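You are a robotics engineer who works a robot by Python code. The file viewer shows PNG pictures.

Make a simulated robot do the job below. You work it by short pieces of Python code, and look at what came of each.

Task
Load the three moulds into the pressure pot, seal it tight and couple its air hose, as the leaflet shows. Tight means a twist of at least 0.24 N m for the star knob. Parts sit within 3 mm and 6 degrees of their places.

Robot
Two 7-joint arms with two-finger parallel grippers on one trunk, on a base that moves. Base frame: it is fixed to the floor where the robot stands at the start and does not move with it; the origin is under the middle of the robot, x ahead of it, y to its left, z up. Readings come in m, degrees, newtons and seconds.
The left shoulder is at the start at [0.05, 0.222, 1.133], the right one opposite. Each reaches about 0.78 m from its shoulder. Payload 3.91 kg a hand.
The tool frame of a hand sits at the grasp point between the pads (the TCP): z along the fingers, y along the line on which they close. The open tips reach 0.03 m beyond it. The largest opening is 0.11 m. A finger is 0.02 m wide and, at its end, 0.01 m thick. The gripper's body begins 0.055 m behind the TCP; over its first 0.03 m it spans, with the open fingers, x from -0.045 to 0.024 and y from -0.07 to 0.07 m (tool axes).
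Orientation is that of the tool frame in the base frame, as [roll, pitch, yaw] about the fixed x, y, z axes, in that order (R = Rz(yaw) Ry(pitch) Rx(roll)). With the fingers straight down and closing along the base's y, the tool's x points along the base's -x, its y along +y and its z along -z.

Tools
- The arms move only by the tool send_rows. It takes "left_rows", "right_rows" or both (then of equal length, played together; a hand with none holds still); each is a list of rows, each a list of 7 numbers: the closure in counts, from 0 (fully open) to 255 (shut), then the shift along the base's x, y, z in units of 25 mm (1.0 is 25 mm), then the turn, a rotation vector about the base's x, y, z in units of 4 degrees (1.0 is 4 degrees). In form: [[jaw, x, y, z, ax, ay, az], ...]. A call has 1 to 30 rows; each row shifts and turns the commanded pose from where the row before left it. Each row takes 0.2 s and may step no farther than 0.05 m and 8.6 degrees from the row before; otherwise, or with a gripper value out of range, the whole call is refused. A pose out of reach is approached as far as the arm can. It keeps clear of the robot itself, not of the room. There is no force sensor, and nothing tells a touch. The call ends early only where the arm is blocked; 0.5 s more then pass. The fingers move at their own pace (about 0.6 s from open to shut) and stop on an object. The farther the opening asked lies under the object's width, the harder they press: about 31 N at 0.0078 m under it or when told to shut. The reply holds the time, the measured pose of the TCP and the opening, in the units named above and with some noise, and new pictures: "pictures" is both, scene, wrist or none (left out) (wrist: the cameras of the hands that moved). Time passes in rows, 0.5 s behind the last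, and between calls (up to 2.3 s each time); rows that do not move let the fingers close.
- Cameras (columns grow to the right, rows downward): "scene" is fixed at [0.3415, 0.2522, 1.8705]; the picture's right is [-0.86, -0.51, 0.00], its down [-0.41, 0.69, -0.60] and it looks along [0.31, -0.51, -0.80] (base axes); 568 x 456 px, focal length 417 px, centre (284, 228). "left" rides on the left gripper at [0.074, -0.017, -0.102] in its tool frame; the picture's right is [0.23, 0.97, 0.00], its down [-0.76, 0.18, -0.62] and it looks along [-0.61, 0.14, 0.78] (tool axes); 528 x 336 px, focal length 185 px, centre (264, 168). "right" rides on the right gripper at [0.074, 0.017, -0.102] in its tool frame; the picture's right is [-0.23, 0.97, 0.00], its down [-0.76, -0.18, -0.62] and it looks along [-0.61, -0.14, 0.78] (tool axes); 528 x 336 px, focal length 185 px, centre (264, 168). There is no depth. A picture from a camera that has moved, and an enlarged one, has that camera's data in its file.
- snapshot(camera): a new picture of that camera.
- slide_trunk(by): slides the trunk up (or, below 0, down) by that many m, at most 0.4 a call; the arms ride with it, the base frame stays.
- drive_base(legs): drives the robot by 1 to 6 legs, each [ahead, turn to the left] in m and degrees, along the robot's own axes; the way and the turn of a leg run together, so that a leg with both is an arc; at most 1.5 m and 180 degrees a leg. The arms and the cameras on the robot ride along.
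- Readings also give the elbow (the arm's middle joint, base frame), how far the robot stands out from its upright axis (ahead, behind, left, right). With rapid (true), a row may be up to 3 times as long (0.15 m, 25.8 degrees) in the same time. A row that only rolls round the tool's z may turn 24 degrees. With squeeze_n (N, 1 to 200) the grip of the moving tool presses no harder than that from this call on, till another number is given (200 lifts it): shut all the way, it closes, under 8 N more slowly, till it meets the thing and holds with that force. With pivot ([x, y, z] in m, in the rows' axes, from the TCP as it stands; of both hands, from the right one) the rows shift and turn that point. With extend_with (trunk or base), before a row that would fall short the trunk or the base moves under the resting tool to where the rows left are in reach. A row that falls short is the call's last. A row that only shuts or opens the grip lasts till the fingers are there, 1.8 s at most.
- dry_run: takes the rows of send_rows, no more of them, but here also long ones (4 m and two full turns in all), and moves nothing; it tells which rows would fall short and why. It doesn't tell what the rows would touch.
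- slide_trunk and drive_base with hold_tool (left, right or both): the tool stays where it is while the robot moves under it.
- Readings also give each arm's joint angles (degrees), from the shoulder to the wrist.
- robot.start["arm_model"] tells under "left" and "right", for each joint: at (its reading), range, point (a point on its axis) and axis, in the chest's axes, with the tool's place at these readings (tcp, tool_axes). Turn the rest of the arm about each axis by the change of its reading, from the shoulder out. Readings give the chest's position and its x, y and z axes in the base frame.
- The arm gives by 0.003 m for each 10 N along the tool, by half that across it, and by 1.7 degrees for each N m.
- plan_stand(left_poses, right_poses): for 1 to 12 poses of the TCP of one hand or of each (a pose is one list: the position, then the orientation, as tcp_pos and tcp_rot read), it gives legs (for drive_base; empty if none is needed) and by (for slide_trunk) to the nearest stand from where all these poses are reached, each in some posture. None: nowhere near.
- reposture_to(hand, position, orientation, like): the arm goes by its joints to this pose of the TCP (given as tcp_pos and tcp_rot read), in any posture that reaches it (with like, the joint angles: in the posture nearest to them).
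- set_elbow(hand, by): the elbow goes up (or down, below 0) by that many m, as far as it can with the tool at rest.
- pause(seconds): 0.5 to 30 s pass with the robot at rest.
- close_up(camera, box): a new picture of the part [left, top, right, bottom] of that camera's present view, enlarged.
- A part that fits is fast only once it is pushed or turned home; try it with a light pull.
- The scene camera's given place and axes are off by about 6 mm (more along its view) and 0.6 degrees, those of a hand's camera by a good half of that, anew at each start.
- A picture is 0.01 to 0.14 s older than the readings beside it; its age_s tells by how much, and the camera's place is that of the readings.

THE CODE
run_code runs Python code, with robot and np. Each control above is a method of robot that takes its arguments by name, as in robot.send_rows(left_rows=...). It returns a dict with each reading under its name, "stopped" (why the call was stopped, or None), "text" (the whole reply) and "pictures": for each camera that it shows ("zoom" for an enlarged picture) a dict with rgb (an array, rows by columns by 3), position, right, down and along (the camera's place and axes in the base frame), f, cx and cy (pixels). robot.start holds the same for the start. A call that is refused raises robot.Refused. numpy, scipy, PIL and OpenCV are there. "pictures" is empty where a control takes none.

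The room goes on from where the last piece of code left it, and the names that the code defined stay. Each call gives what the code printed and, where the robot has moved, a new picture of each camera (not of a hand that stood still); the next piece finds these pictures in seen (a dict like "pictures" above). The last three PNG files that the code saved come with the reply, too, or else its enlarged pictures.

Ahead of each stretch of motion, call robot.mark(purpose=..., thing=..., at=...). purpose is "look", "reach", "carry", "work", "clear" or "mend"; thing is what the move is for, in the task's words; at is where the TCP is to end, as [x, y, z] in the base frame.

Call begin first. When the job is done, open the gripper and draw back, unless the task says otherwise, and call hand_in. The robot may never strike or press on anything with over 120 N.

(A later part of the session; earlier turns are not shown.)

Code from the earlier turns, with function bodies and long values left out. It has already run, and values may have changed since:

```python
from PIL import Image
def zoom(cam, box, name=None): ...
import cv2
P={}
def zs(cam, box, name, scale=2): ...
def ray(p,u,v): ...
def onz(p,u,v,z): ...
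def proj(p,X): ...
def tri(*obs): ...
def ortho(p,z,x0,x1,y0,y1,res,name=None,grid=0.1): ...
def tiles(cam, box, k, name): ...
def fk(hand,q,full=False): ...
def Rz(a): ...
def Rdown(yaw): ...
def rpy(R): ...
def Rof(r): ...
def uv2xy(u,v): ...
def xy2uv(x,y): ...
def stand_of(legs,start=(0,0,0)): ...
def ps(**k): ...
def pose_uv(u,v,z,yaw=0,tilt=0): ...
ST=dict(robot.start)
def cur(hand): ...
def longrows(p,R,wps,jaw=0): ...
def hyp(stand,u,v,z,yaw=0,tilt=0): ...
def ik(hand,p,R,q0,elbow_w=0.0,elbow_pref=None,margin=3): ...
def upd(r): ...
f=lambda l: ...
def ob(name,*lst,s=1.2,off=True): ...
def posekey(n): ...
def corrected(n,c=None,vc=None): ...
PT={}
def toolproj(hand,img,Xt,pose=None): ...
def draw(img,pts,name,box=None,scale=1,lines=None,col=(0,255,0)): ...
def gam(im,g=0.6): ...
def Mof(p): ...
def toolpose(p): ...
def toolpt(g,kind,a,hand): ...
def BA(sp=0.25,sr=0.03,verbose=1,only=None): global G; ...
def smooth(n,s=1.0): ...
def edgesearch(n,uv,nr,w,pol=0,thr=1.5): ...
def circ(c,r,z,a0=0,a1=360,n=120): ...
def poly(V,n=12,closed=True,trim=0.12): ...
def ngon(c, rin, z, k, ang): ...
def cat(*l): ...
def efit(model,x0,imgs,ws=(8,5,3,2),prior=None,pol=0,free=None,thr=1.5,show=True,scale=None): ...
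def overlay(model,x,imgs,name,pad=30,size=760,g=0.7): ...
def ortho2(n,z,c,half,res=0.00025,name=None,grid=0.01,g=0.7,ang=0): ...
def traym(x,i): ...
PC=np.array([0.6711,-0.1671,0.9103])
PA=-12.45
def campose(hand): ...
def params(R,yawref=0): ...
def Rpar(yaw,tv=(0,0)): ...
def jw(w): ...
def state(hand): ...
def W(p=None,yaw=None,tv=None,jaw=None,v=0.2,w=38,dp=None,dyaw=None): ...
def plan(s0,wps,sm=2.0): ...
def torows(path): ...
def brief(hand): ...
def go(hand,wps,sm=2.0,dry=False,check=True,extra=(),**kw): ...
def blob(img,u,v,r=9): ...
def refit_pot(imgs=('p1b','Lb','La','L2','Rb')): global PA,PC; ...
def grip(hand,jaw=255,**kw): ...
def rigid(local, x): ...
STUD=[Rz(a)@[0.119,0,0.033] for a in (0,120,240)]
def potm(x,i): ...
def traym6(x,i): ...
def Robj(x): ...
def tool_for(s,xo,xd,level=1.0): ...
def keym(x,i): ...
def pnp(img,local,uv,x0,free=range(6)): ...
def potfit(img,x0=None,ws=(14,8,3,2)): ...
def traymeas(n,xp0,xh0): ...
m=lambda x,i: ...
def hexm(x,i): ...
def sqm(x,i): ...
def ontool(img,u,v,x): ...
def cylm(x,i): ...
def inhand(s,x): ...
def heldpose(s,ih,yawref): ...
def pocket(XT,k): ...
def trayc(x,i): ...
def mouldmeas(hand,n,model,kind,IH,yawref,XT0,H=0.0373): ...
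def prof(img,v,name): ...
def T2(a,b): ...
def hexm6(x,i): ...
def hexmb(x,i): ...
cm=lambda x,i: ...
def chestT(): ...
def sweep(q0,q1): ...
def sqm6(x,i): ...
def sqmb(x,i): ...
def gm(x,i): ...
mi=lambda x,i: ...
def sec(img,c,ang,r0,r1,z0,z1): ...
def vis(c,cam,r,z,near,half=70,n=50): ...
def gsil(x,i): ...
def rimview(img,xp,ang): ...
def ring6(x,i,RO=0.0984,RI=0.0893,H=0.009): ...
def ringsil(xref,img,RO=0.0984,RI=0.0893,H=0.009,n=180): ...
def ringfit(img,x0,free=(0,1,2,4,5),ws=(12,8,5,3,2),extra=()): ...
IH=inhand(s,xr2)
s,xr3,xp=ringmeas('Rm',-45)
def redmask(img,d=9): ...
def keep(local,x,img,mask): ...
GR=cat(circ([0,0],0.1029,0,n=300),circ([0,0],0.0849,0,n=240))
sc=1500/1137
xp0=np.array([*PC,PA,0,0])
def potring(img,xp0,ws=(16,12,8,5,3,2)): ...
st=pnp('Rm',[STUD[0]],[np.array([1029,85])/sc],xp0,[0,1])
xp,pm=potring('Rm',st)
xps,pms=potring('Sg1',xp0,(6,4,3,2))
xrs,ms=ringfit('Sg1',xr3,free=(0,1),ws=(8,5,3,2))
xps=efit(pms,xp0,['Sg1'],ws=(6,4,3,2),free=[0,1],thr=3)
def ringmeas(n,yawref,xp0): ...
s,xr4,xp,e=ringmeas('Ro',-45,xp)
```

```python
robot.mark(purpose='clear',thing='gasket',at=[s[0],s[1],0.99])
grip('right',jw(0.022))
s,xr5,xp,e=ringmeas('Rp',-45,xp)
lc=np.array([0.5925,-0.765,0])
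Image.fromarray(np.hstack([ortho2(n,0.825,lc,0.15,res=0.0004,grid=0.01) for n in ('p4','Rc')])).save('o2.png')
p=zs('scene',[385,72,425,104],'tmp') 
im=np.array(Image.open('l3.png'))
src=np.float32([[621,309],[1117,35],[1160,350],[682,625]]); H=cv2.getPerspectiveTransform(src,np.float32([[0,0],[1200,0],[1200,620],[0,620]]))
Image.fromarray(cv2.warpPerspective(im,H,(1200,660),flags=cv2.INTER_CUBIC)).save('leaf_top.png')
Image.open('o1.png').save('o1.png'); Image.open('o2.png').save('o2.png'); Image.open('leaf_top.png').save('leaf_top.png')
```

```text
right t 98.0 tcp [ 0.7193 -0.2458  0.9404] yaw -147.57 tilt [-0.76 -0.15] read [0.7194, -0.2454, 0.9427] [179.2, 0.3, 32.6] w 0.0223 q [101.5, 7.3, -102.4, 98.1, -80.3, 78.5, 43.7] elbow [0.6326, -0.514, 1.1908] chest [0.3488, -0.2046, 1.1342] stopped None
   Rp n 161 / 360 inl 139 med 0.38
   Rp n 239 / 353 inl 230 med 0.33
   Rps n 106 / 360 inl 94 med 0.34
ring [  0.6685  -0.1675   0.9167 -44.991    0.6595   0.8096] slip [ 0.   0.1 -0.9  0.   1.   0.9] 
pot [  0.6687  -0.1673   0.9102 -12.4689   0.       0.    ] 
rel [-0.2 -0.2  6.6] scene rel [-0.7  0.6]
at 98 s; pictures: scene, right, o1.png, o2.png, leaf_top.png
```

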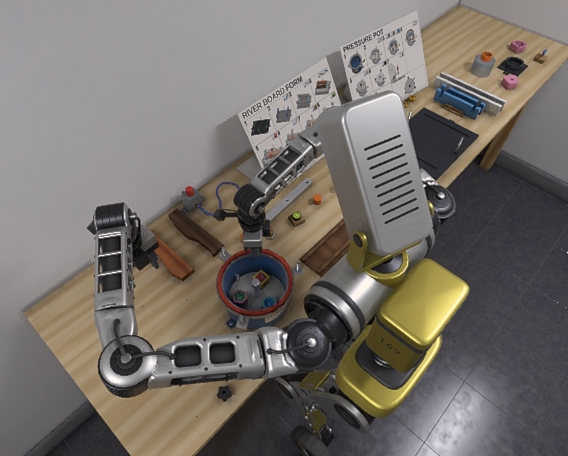

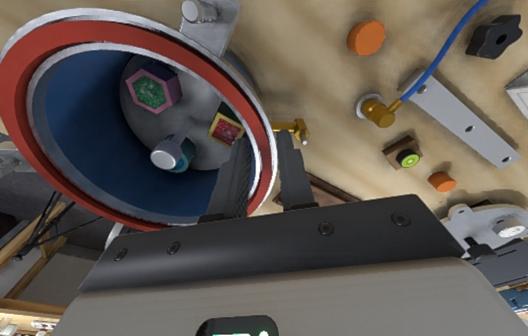

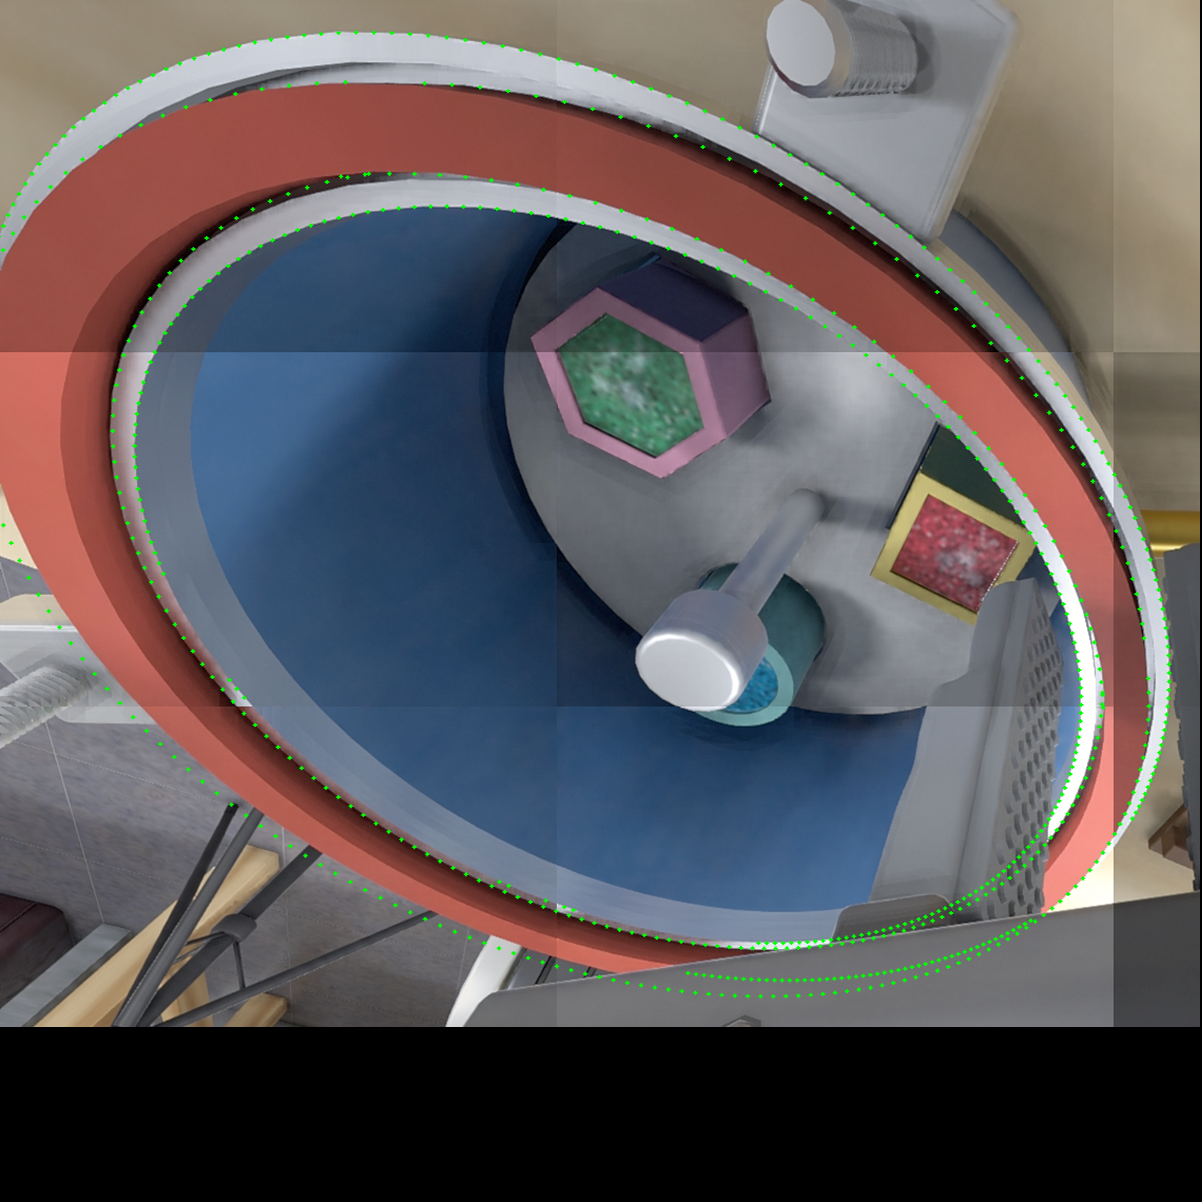

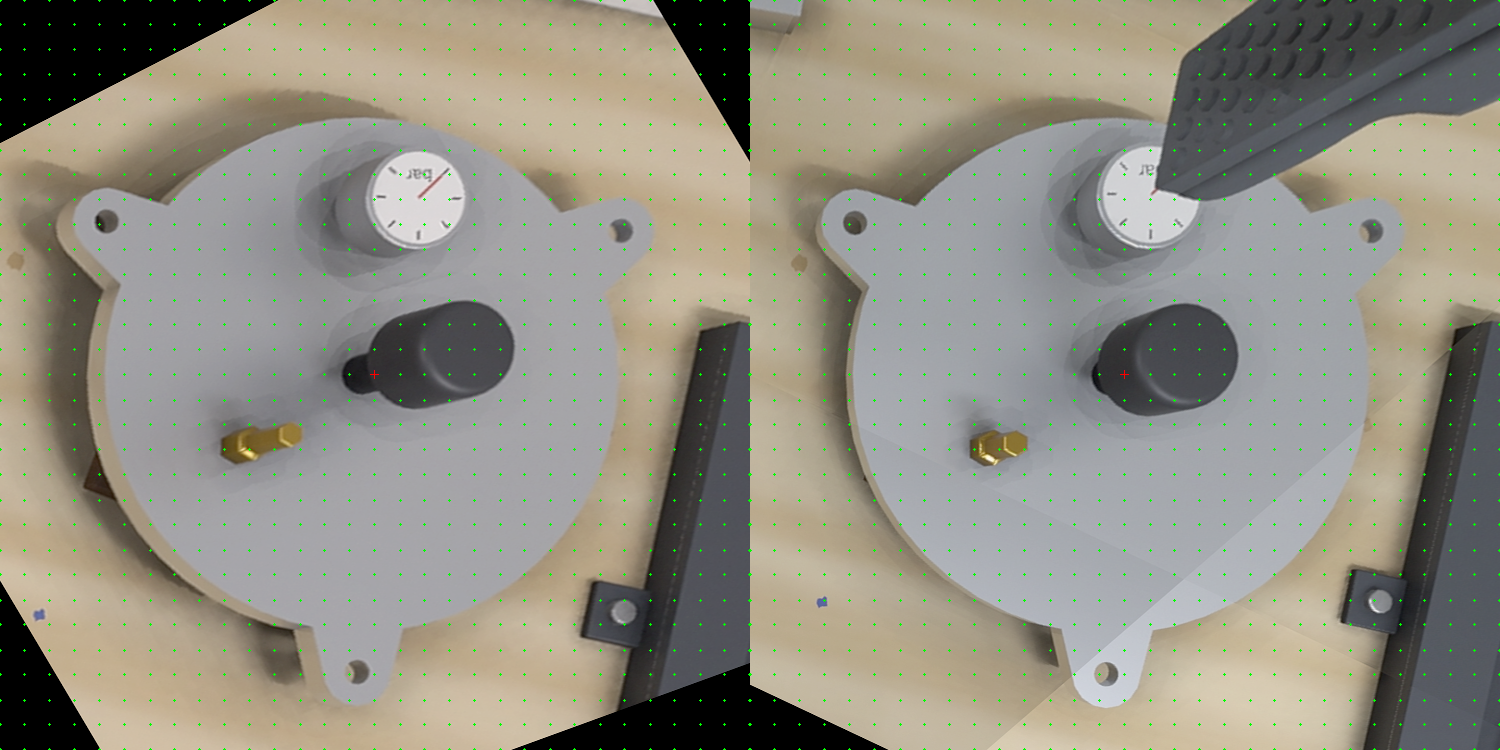

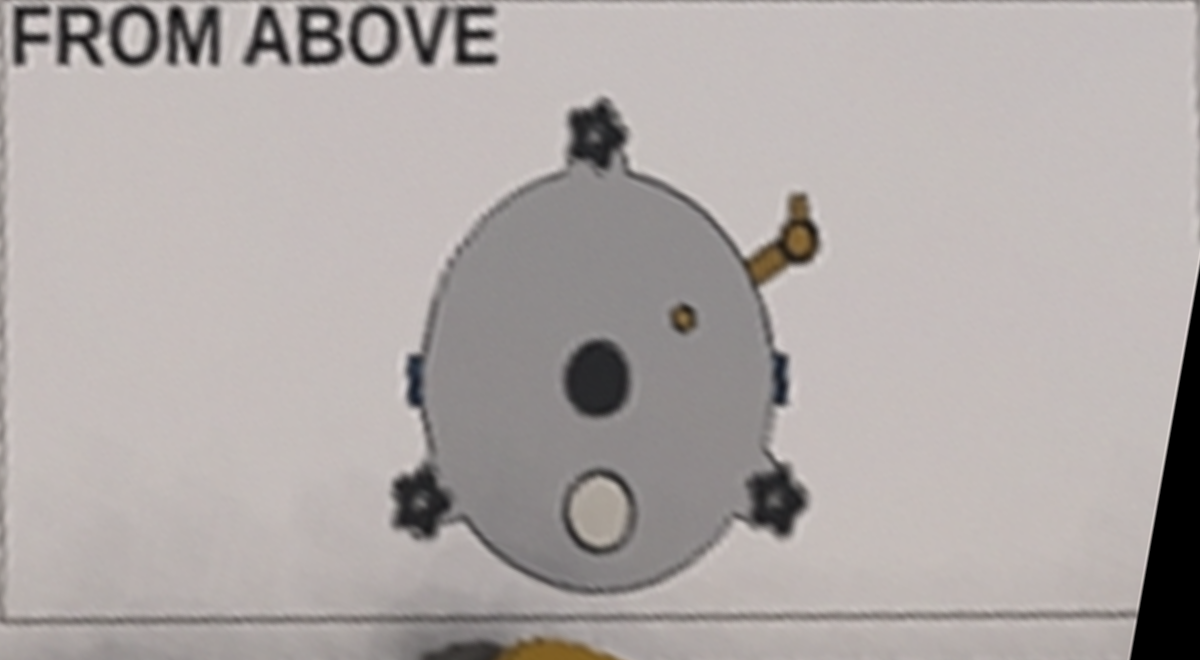

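```python
def ringtop(img,x0):
    L=cat(circ([0,0],0.0984,0,n=180),circ([0,0],0.0893,0,n=180)); m=lambda x,i: rigid(L,x)
    return efit(m,x0,[img],ws=(3,2,2),free=[0,1,2,4,5],thr=2)
x=ringtop('Rp',[*xp[:2],xp[2]+0.005,0,0,0]); print('gasket rel',((x[:3]-xp[:3])*1000).round(1),x[4:])
def lidlocal(R=0.1028,rh=0.0047,re=0.0131):
    l=[circ([0,0],R,0,a+11,a+109,50) for a in (0,120,240)]
    for a in (0,120,240):
        c=Rz(a)@[0.119,0,0]; l+= [circ(c,rh,0,n=24),circ(c,re,0,a-70,a+70,20)]
    return cat(*l)
def lidfull(x,i): return rigid(lidlocal(*x[6:9]),x[:6])
xl=efit(lidfull,[0.5925,-0.7598,0.825,179,0,0,0.1028,0.0047,0.0131],['p4','Rc','Rb'],ws=(6,4,3,2),free=[0,1,2,3,6,7,8]); print(xl)
overlay(lidfull,xl,['p4','Rc'],'o1',size=780)
c=corrected('p4')
X,_=tri((c,564,322),(corrected('Rc'),*proj(corrected('Rc'),[0.5925+0.0076,-0.765-0.0244,0.825]))); print('knob top',X,_)
Image.fromarray(np.hstack([ortho2(n,X[2],xl,0.04,res=0.00012,grid=0.005) for n in ('p4','Rc')])).save('o2.png')
```

```text
Rp n 117 / 360 inl 92 med 0.38
gasket rel [ 0.1 -0.4  5.6] [-0.1907 -0.3415]
   p4 n 183 / 282 inl 177 med 0.26
   Rc n 212 / 282 inl 178 med 0.49
   Rb n 201 / 282 inl 191 med 0.33
[  0.5923  -0.7585   0.8263 179.0155   0.       0.       0.1027   0.0046
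   0.0132]
knob top [ 0.5908 -0.7517  0.8774] [0.0008, 0.0008]
at 98 s; pictures: o1.png, o2.png
```

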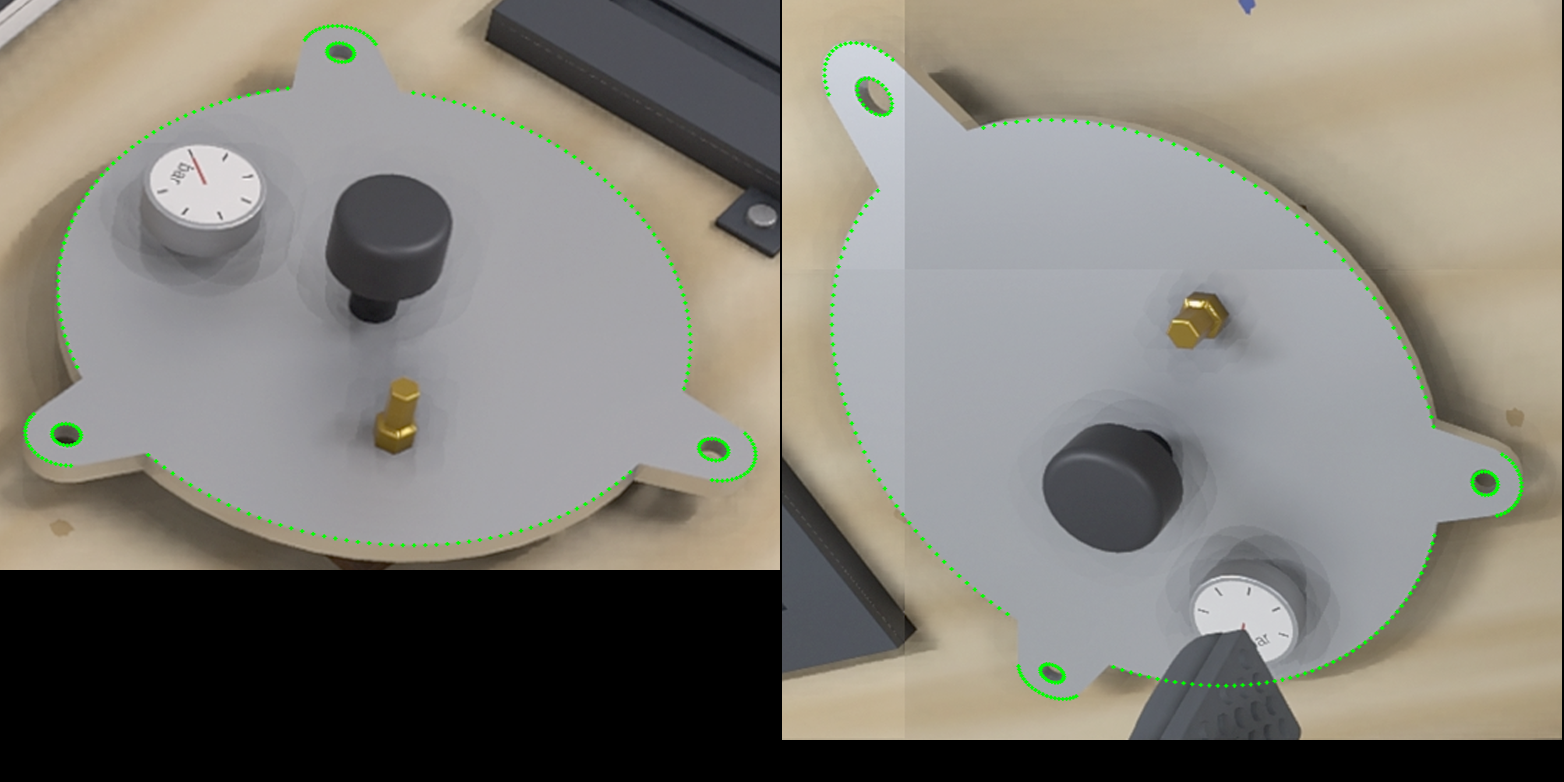

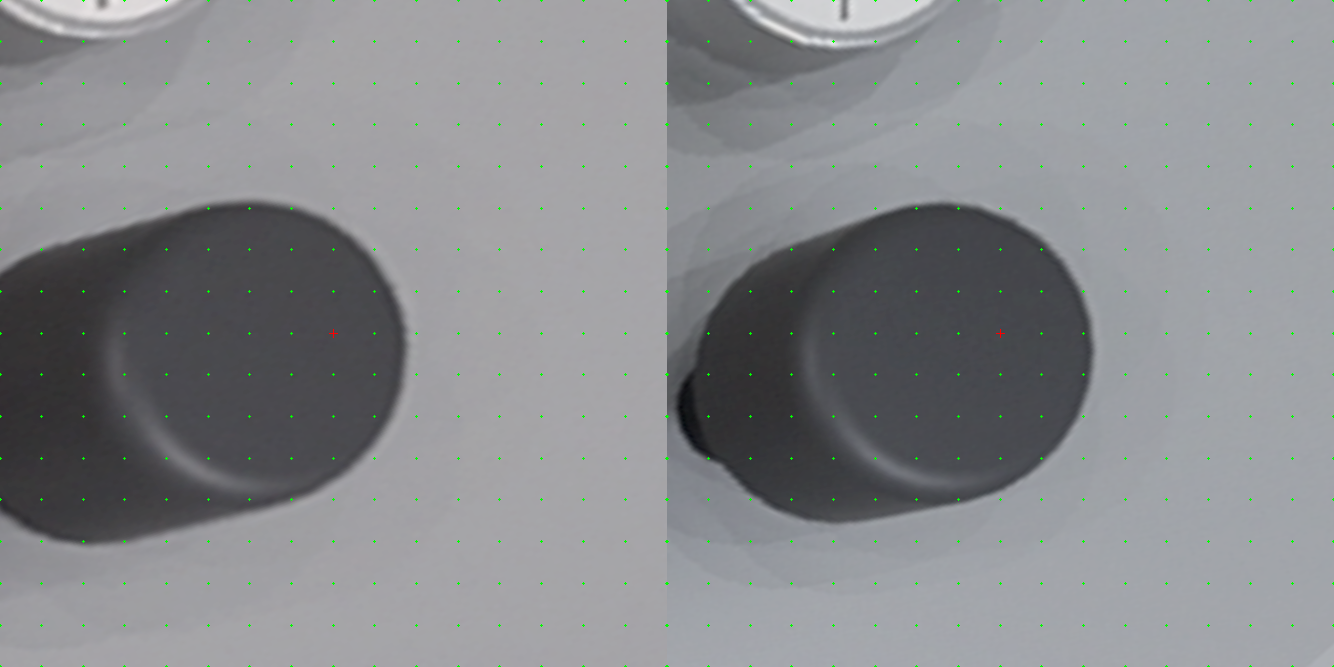

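```python
LIDL=lidlocal(0.1028,0.0046,0.0131)
def lidm(x,i): return rigid(LIDL,x)
robot.mark(purpose='reach',thing='lid',at=[xl[0],xl[1],0.862])
go('right',[W([s[0],s[1],0.99],tv=(0,0),v=0.12),W([0.66,-0.52,1.0],-165,jaw=jw(0.06)),W([xl[0]+0.005,xl[1]+0.03,0.98],-180),W([xl[0],xl[1],0.925],-181,v=0.12)])
tiles('right',[0,0,528,252],4,'Rq')
x=efit(lidm,xl[:6],['Rq'],ws=(12,8,5,3,2),free=[0,1,2,3]); print(x)
overlay(lidm,x,['Rq'],'o1',size=1300,pad=30)
zs('scene',[208,235,312,335],'Sg2')
```

```text
right t 102.5 tcp [ 0.5914 -0.7596  0.9263] yaw -180.71 tilt [ 0.4  -0.13] read [0.5919, -0.7587, 0.9276] [-179.5, 0.0, -0.7] w 0.0598 q [99.9, 90.2, -103.5, 99.8, -90.2, 86.5, -2.0] elbow [0.3093, -0.726, 1.1343] chest [0.3491, -0.2034, 1.1362] stopped None
  rows 20 err mm [-0.81 -1.05  1.27] deg [ 0.29  0.4  -0.13]
   Rq n 186 / 282 inl 167 med 0.32
[  0.591   -0.7602   0.8262 179.0146   0.       0.    ]
at 102 s; pictures: scene, right, o1.png, Sg2.png
```

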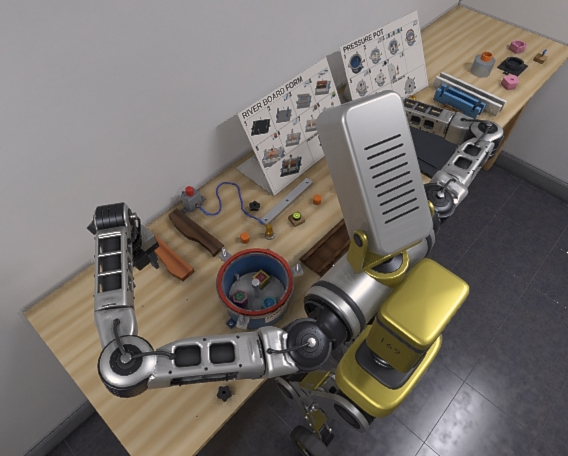

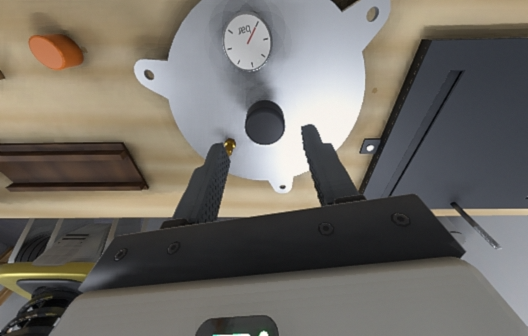

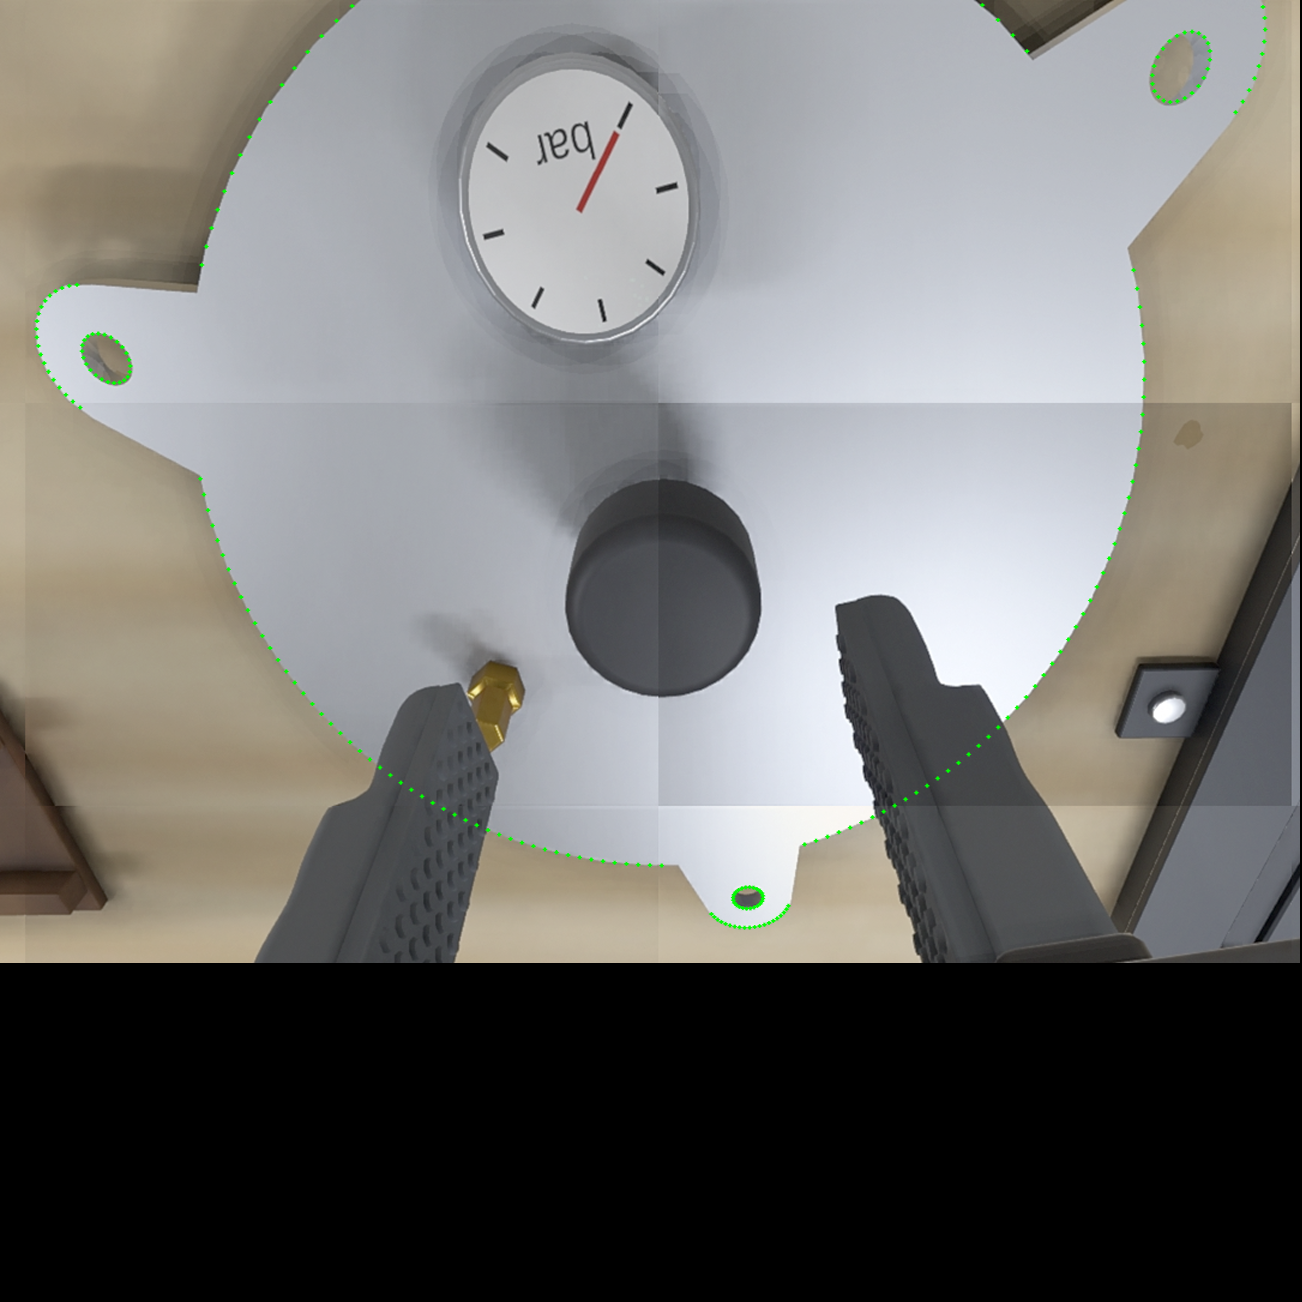

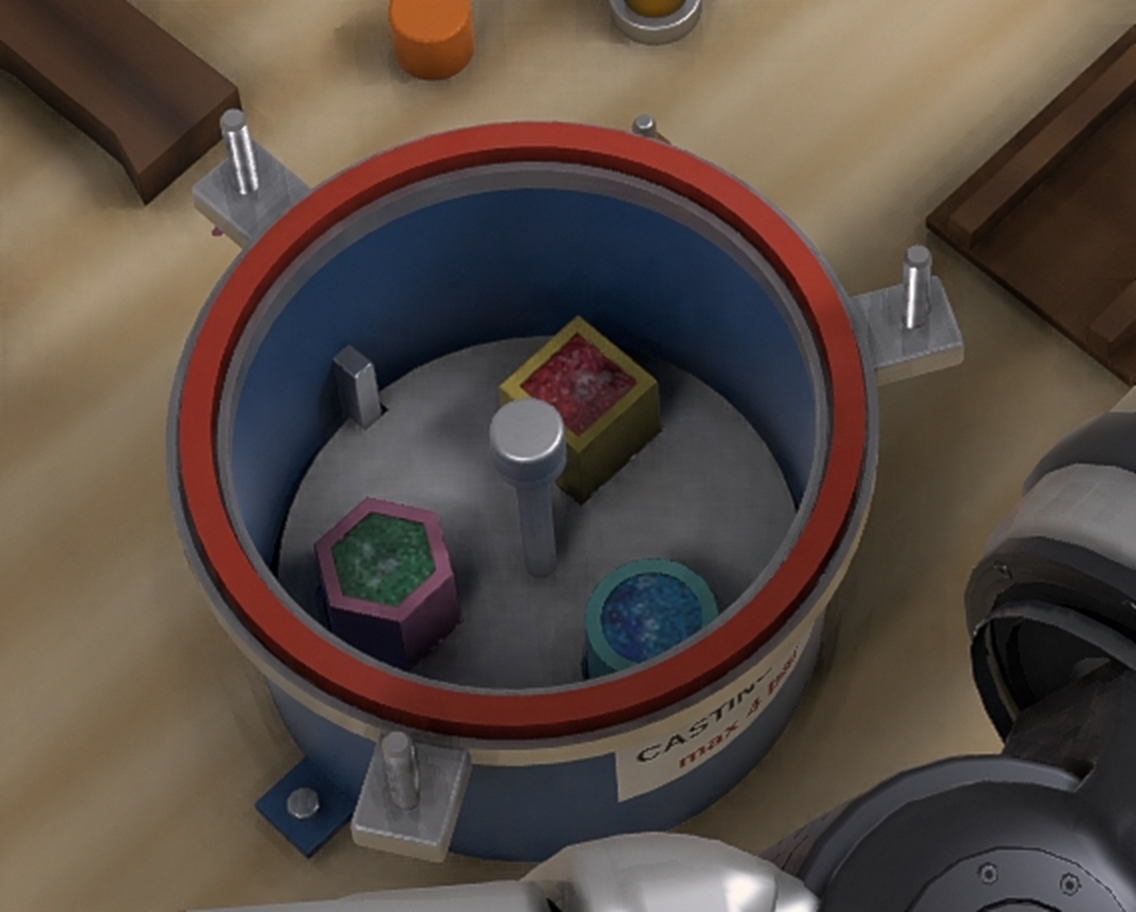

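```python
go('right',[W([x[0],x[1],0.89],-170,(0,0),jw(0.052),v=0.08,w=25),W([x[0],x[1],0.862],-169,v=0.06)])
tiles('right',[0,0,528,252],4,'Rr'); s=state('right')
x=efit(lidm,x,['Rr'],ws=(12,8,5,3,2),free=[0,1,2,3]); print(x, Rpar(s[3],s[4:6]).T@(x[:3]-s[:3]))
assert np.linalg.norm(x[:2]-s[:2])<0.003
s=grip('right'); assert 0.03<ST['right_grip_width']<0.04
robot.mark(purpose='carry',thing='lid',at=[PC[0],PC[1],0.96])
go('right',[W(dp=[0,0,0.05],v=0.06)])
tiles('right',[0,0,528,252],4,'Rs'); s=state('right')
xl2=efit(lidm,x+[0,0,0.048,0,0,0],['Rs'],ws=(25,16,10,6,3,2)); IH=inhand(s,xl2); print(xl2,IH[0])
overlay(lidm,xl2,['Rs'],'o1',size=1300,pad=30)
```

```text
right t 104.4 tcp [ 0.5909 -0.7588  0.8624] yaw -169.14 tilt [-0.22  0.24] read [0.592, -0.7594, 0.8631] [179.9, 0.3, 10.9] w 0.0527 q [92.2, 88.1, -107.9, 98.0, -92.4, 74.7, -12.9] elbow [0.3159, -0.7286, 1.1316] chest [0.3491, -0.2034, 1.1362] stopped None
  rows 7 err mm [-0.14  1.42  0.41] deg [-0.14 -0.22  0.24]
   Rr n 107 / 282 inl 96 med 0.36
[  0.5912  -0.7594   0.8257 179.0591   0.       0.    ] [0.0004 0.0005 0.0367]
right t 105.2 tcp [ 0.5909 -0.7589  0.8625] yaw -169.18 tilt [-0.26  0.22] read [0.5921, -0.7595, 0.8632] [179.8, 0.3, 10.8] w 0.037 q [92.2, 88.2, -107.9, 98.0, -92.4, 74.7, -12.9] elbow [0.3128, -0.7269, 1.134] chest [0.3491, -0.2034, 1.1362] stopped None
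right t 107.5 tcp [ 0.592  -0.7591  0.9119] yaw -169.13 tilt [-0.13  0.28] read [0.5914, -0.7582, 0.912] [180.0, 0.4, 10.7] w 0.037 q [95.9, 89.9, -102.0, 100.1, -91.3, 84.4, -12.9] elbow [0.3048, -0.7279, 1.1353] chest [0.3482, -0.2051, 1.1365] stopped None
  rows 7 err mm [ 1.09 -0.15 -0.62] deg [0.05 0.12 0.06]
   Rs n 123 / 282 inl 105 med 0.4
[  0.592   -0.7587   0.8752 179.0852   0.0682  -0.0616] [ 0.0002 -0.0004  0.0367]
at 108 s; pictures: scene, right, o1.png
```

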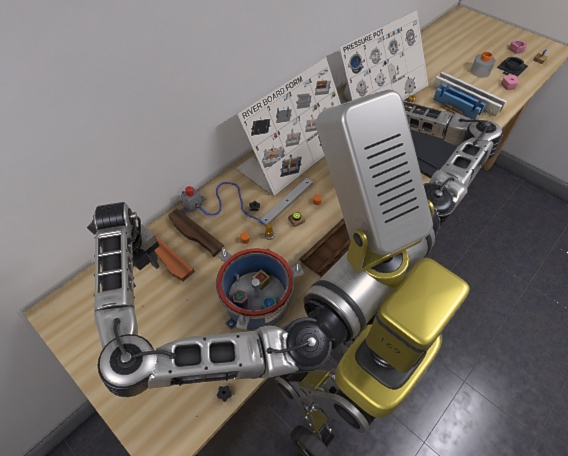

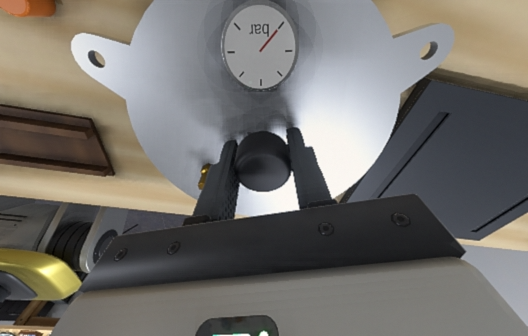

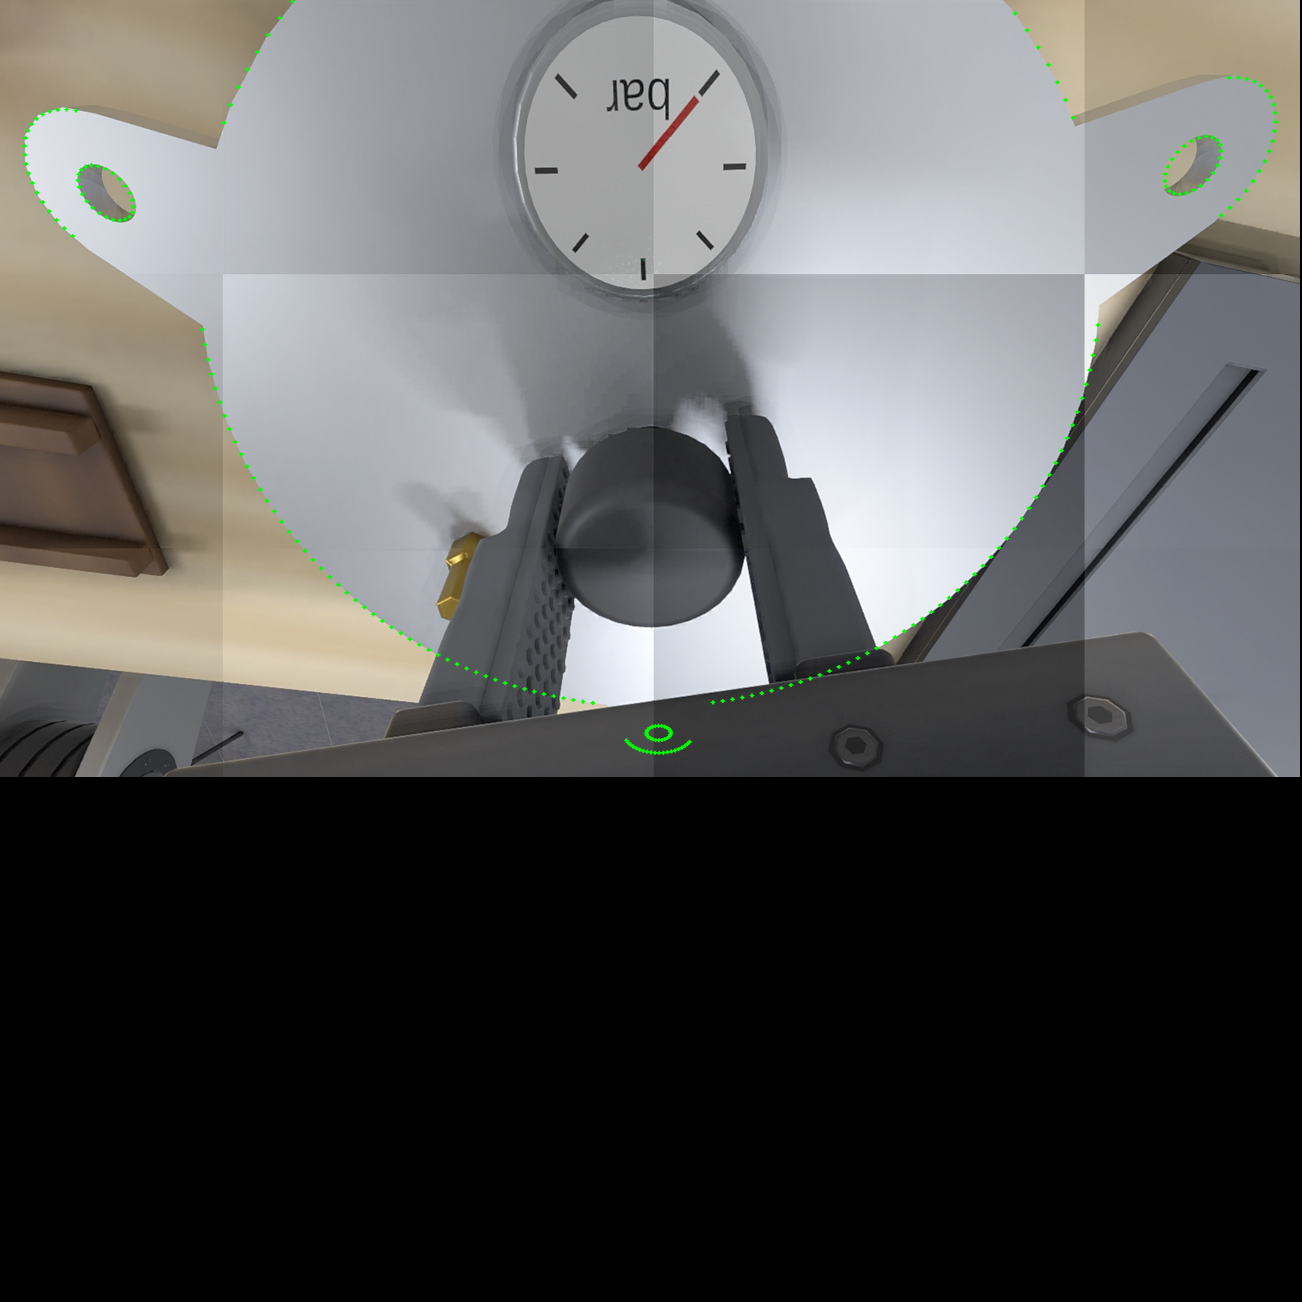

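```python
tp,yaw,tv=tool_for(s,xl2,[PC[0]-0.0007,PC[1],0.963,PA+360,0,0]); print(tp,yaw,tv)
go('right',[W([0.625,-0.66,1.02],-135,v=0.15),W([0.68,-0.44,1.03],-75,v=0.15),W([tp[0],tp[1],1.03],yaw,tv,v=0.15),W(tp,v=0.05)])
tiles('right',[0,0,528,252],4,'Rt'); s=state('right')
x0=heldpose(s,IH,PA); xl3=efit(lidm,x0,['Rt'],ws=(12,8,5,3,2)); print(xl3,x0)
Image.fromarray(draw('Rt',proj(corrected('Rt'),np.vstack([lidm(xl3,0)[0],[PT[k] for k in PT]])),None,(100,0,2000,950))).save('o1.png')
zs('scene',[208,225,312,335],'Sl1')
zs('left',[280,140,412,224],'Ll1')
```

```text
[ 0.6694 -0.1666  0.9997] -0.6832503326789063 [ 0.1304 -0.3706]
right t 113.4 tcp [ 0.668  -0.1647  1.0008] yaw -1.14 tilt [ 0.1  -0.04] read [0.6686, -0.1651, 1.0002] [179.9, 0.1, 179.0] w 0.037 q [100.2, -4.2, -88.1, 97.0, -80.0, 89.8, -89.9] elbow [0.6429, -0.4545, 1.1895] chest [0.3478, -0.2041, 1.1359] stopped None
  rows 28 err mm [-1.37  1.94  1.13] deg [-0.46 -0.03  0.33]
   Rt n 127 / 282 inl 108 med 0.43
[  0.6678  -0.1649   0.9641 -12.9319  -0.0788   0.2652] [  0.6678  -0.165    0.9641 -12.9265  -0.0242   0.3345]
at 113 s; pictures: scene, right, o1.png, Sl1.png, Ll1.png
```

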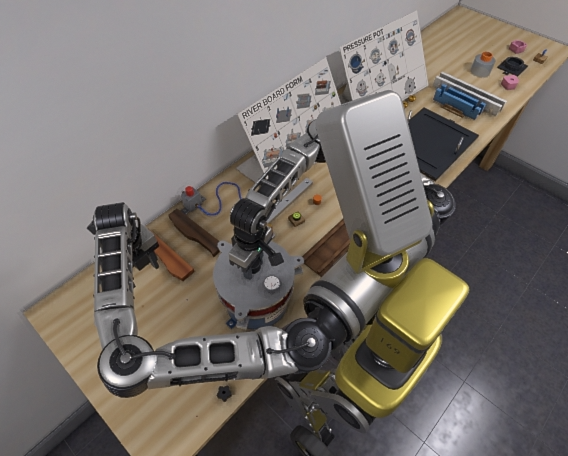

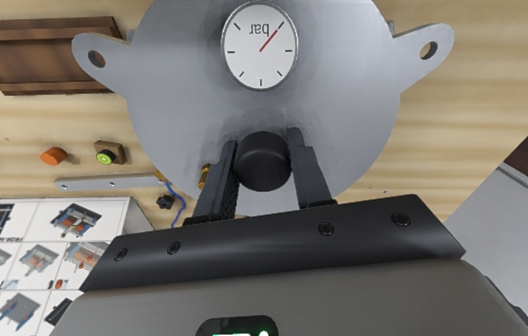

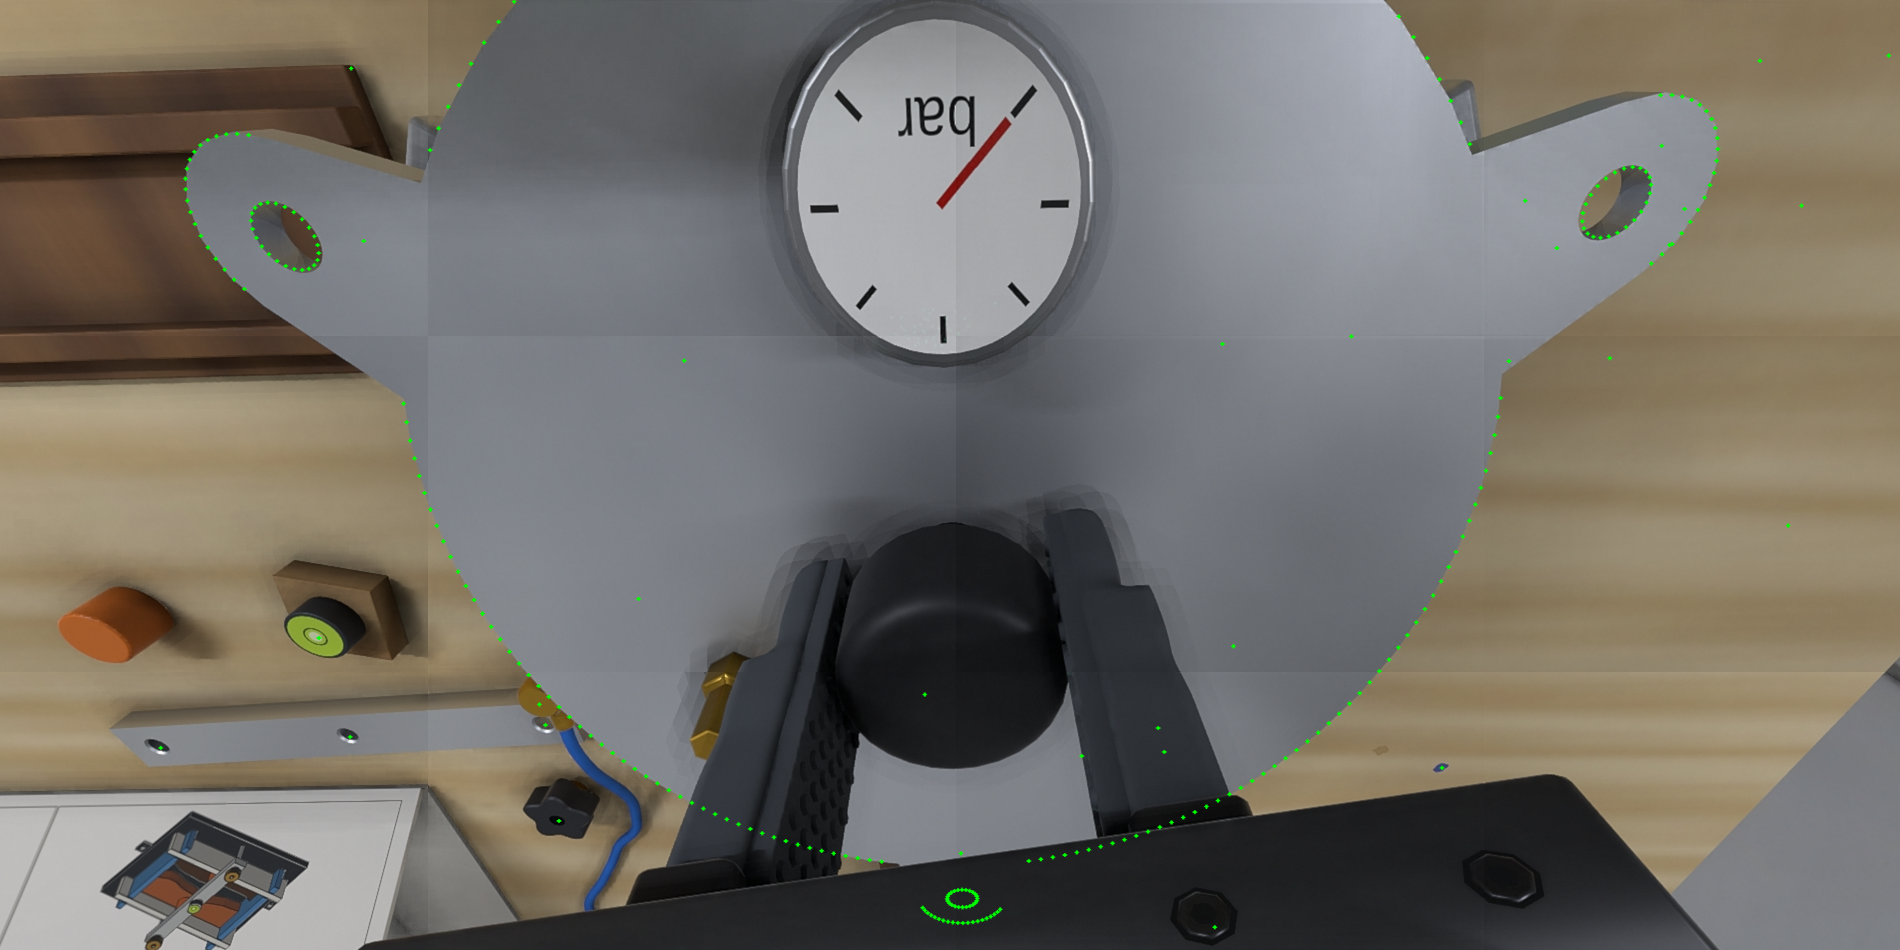

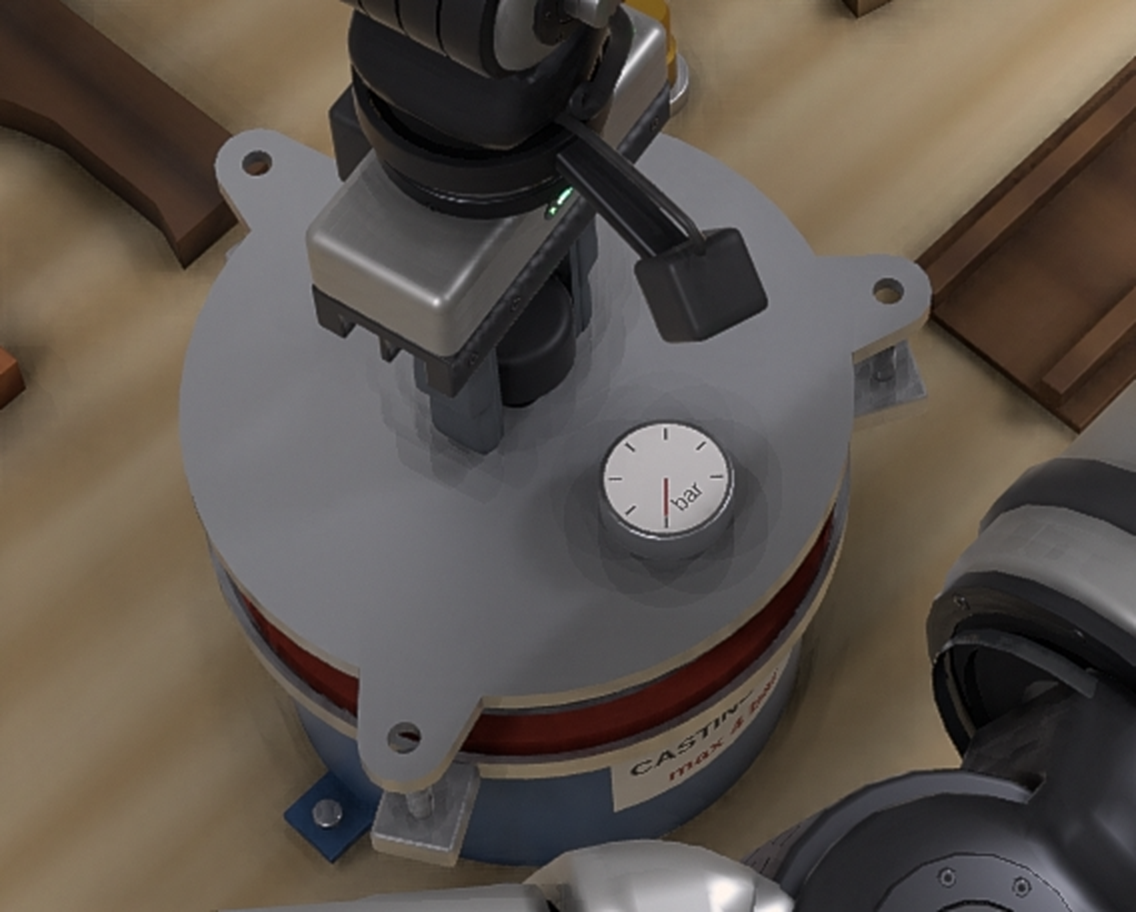

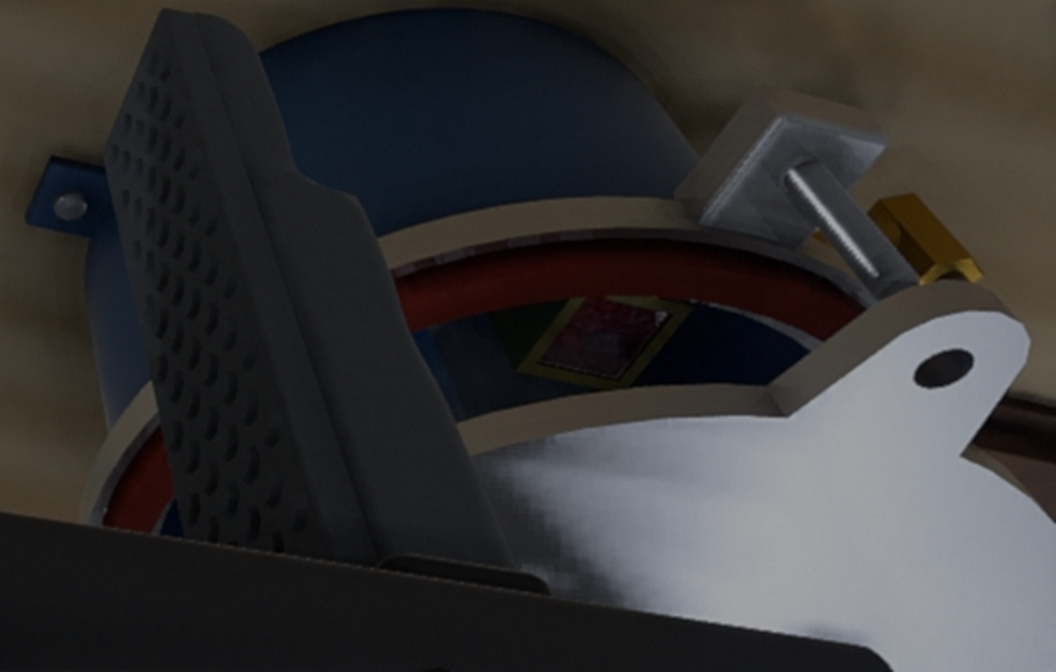

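```python
tiles('left',[0,0,528,252],4,'Lw1')
def crops(img,names,name,r=24,z=6,g=0.6):
    out=[]; c=corrected(img); base={}
    for k in names:
        u,v=proj(c,PT[k]); u0,v0=int(round(u)),int(round(v)); im=P[img]['rgb']
        cr=cv2.getRectSubPix(im,(2*r,2*r),(u0-.5,v0-.5))
        cr=cv2.resize(gam(cr,g),None,fx=z,fy=z,interpolation=cv2.INTER_CUBIC)
        cv2.drawMarker(cr,(int((u-u0+r)*z),int((v-v0+r)*z)),(255,0,0),0,9,1); cv2.putText(cr,k,(2,12),0,0.45,(255,255,0)); out.append(cr); base[k]=(u0-r,v0-r)
    while len(out)%5: out.append(out[0]*0)
    Image.fromarray(np.vstack([np.hstack(out[i:i+5]) for i in range(0,len(out),5)])).save(name+'.png'); return base
bL=crops('Lw1',['t_sp2','t_sp3','t_sp5','boltL','h1','h2','level','kB','t_sp1','coup'],'o1')
bR=crops('Rt',['t_sp3','h1','h2','h3','level','kB','rk1'],'o2')
xs1=efit(lidm,xl3,['Sl1'],ws=(8,5,3,2),free=[0,1,3]); print(xs1)
```

```text
Sl1 n 174 / 282 inl 155 med 0.34
[  0.6691  -0.1649   0.9641 -12.8756  -0.0788   0.2652]
at 113 s; pictures: o1.png, o2.png
```

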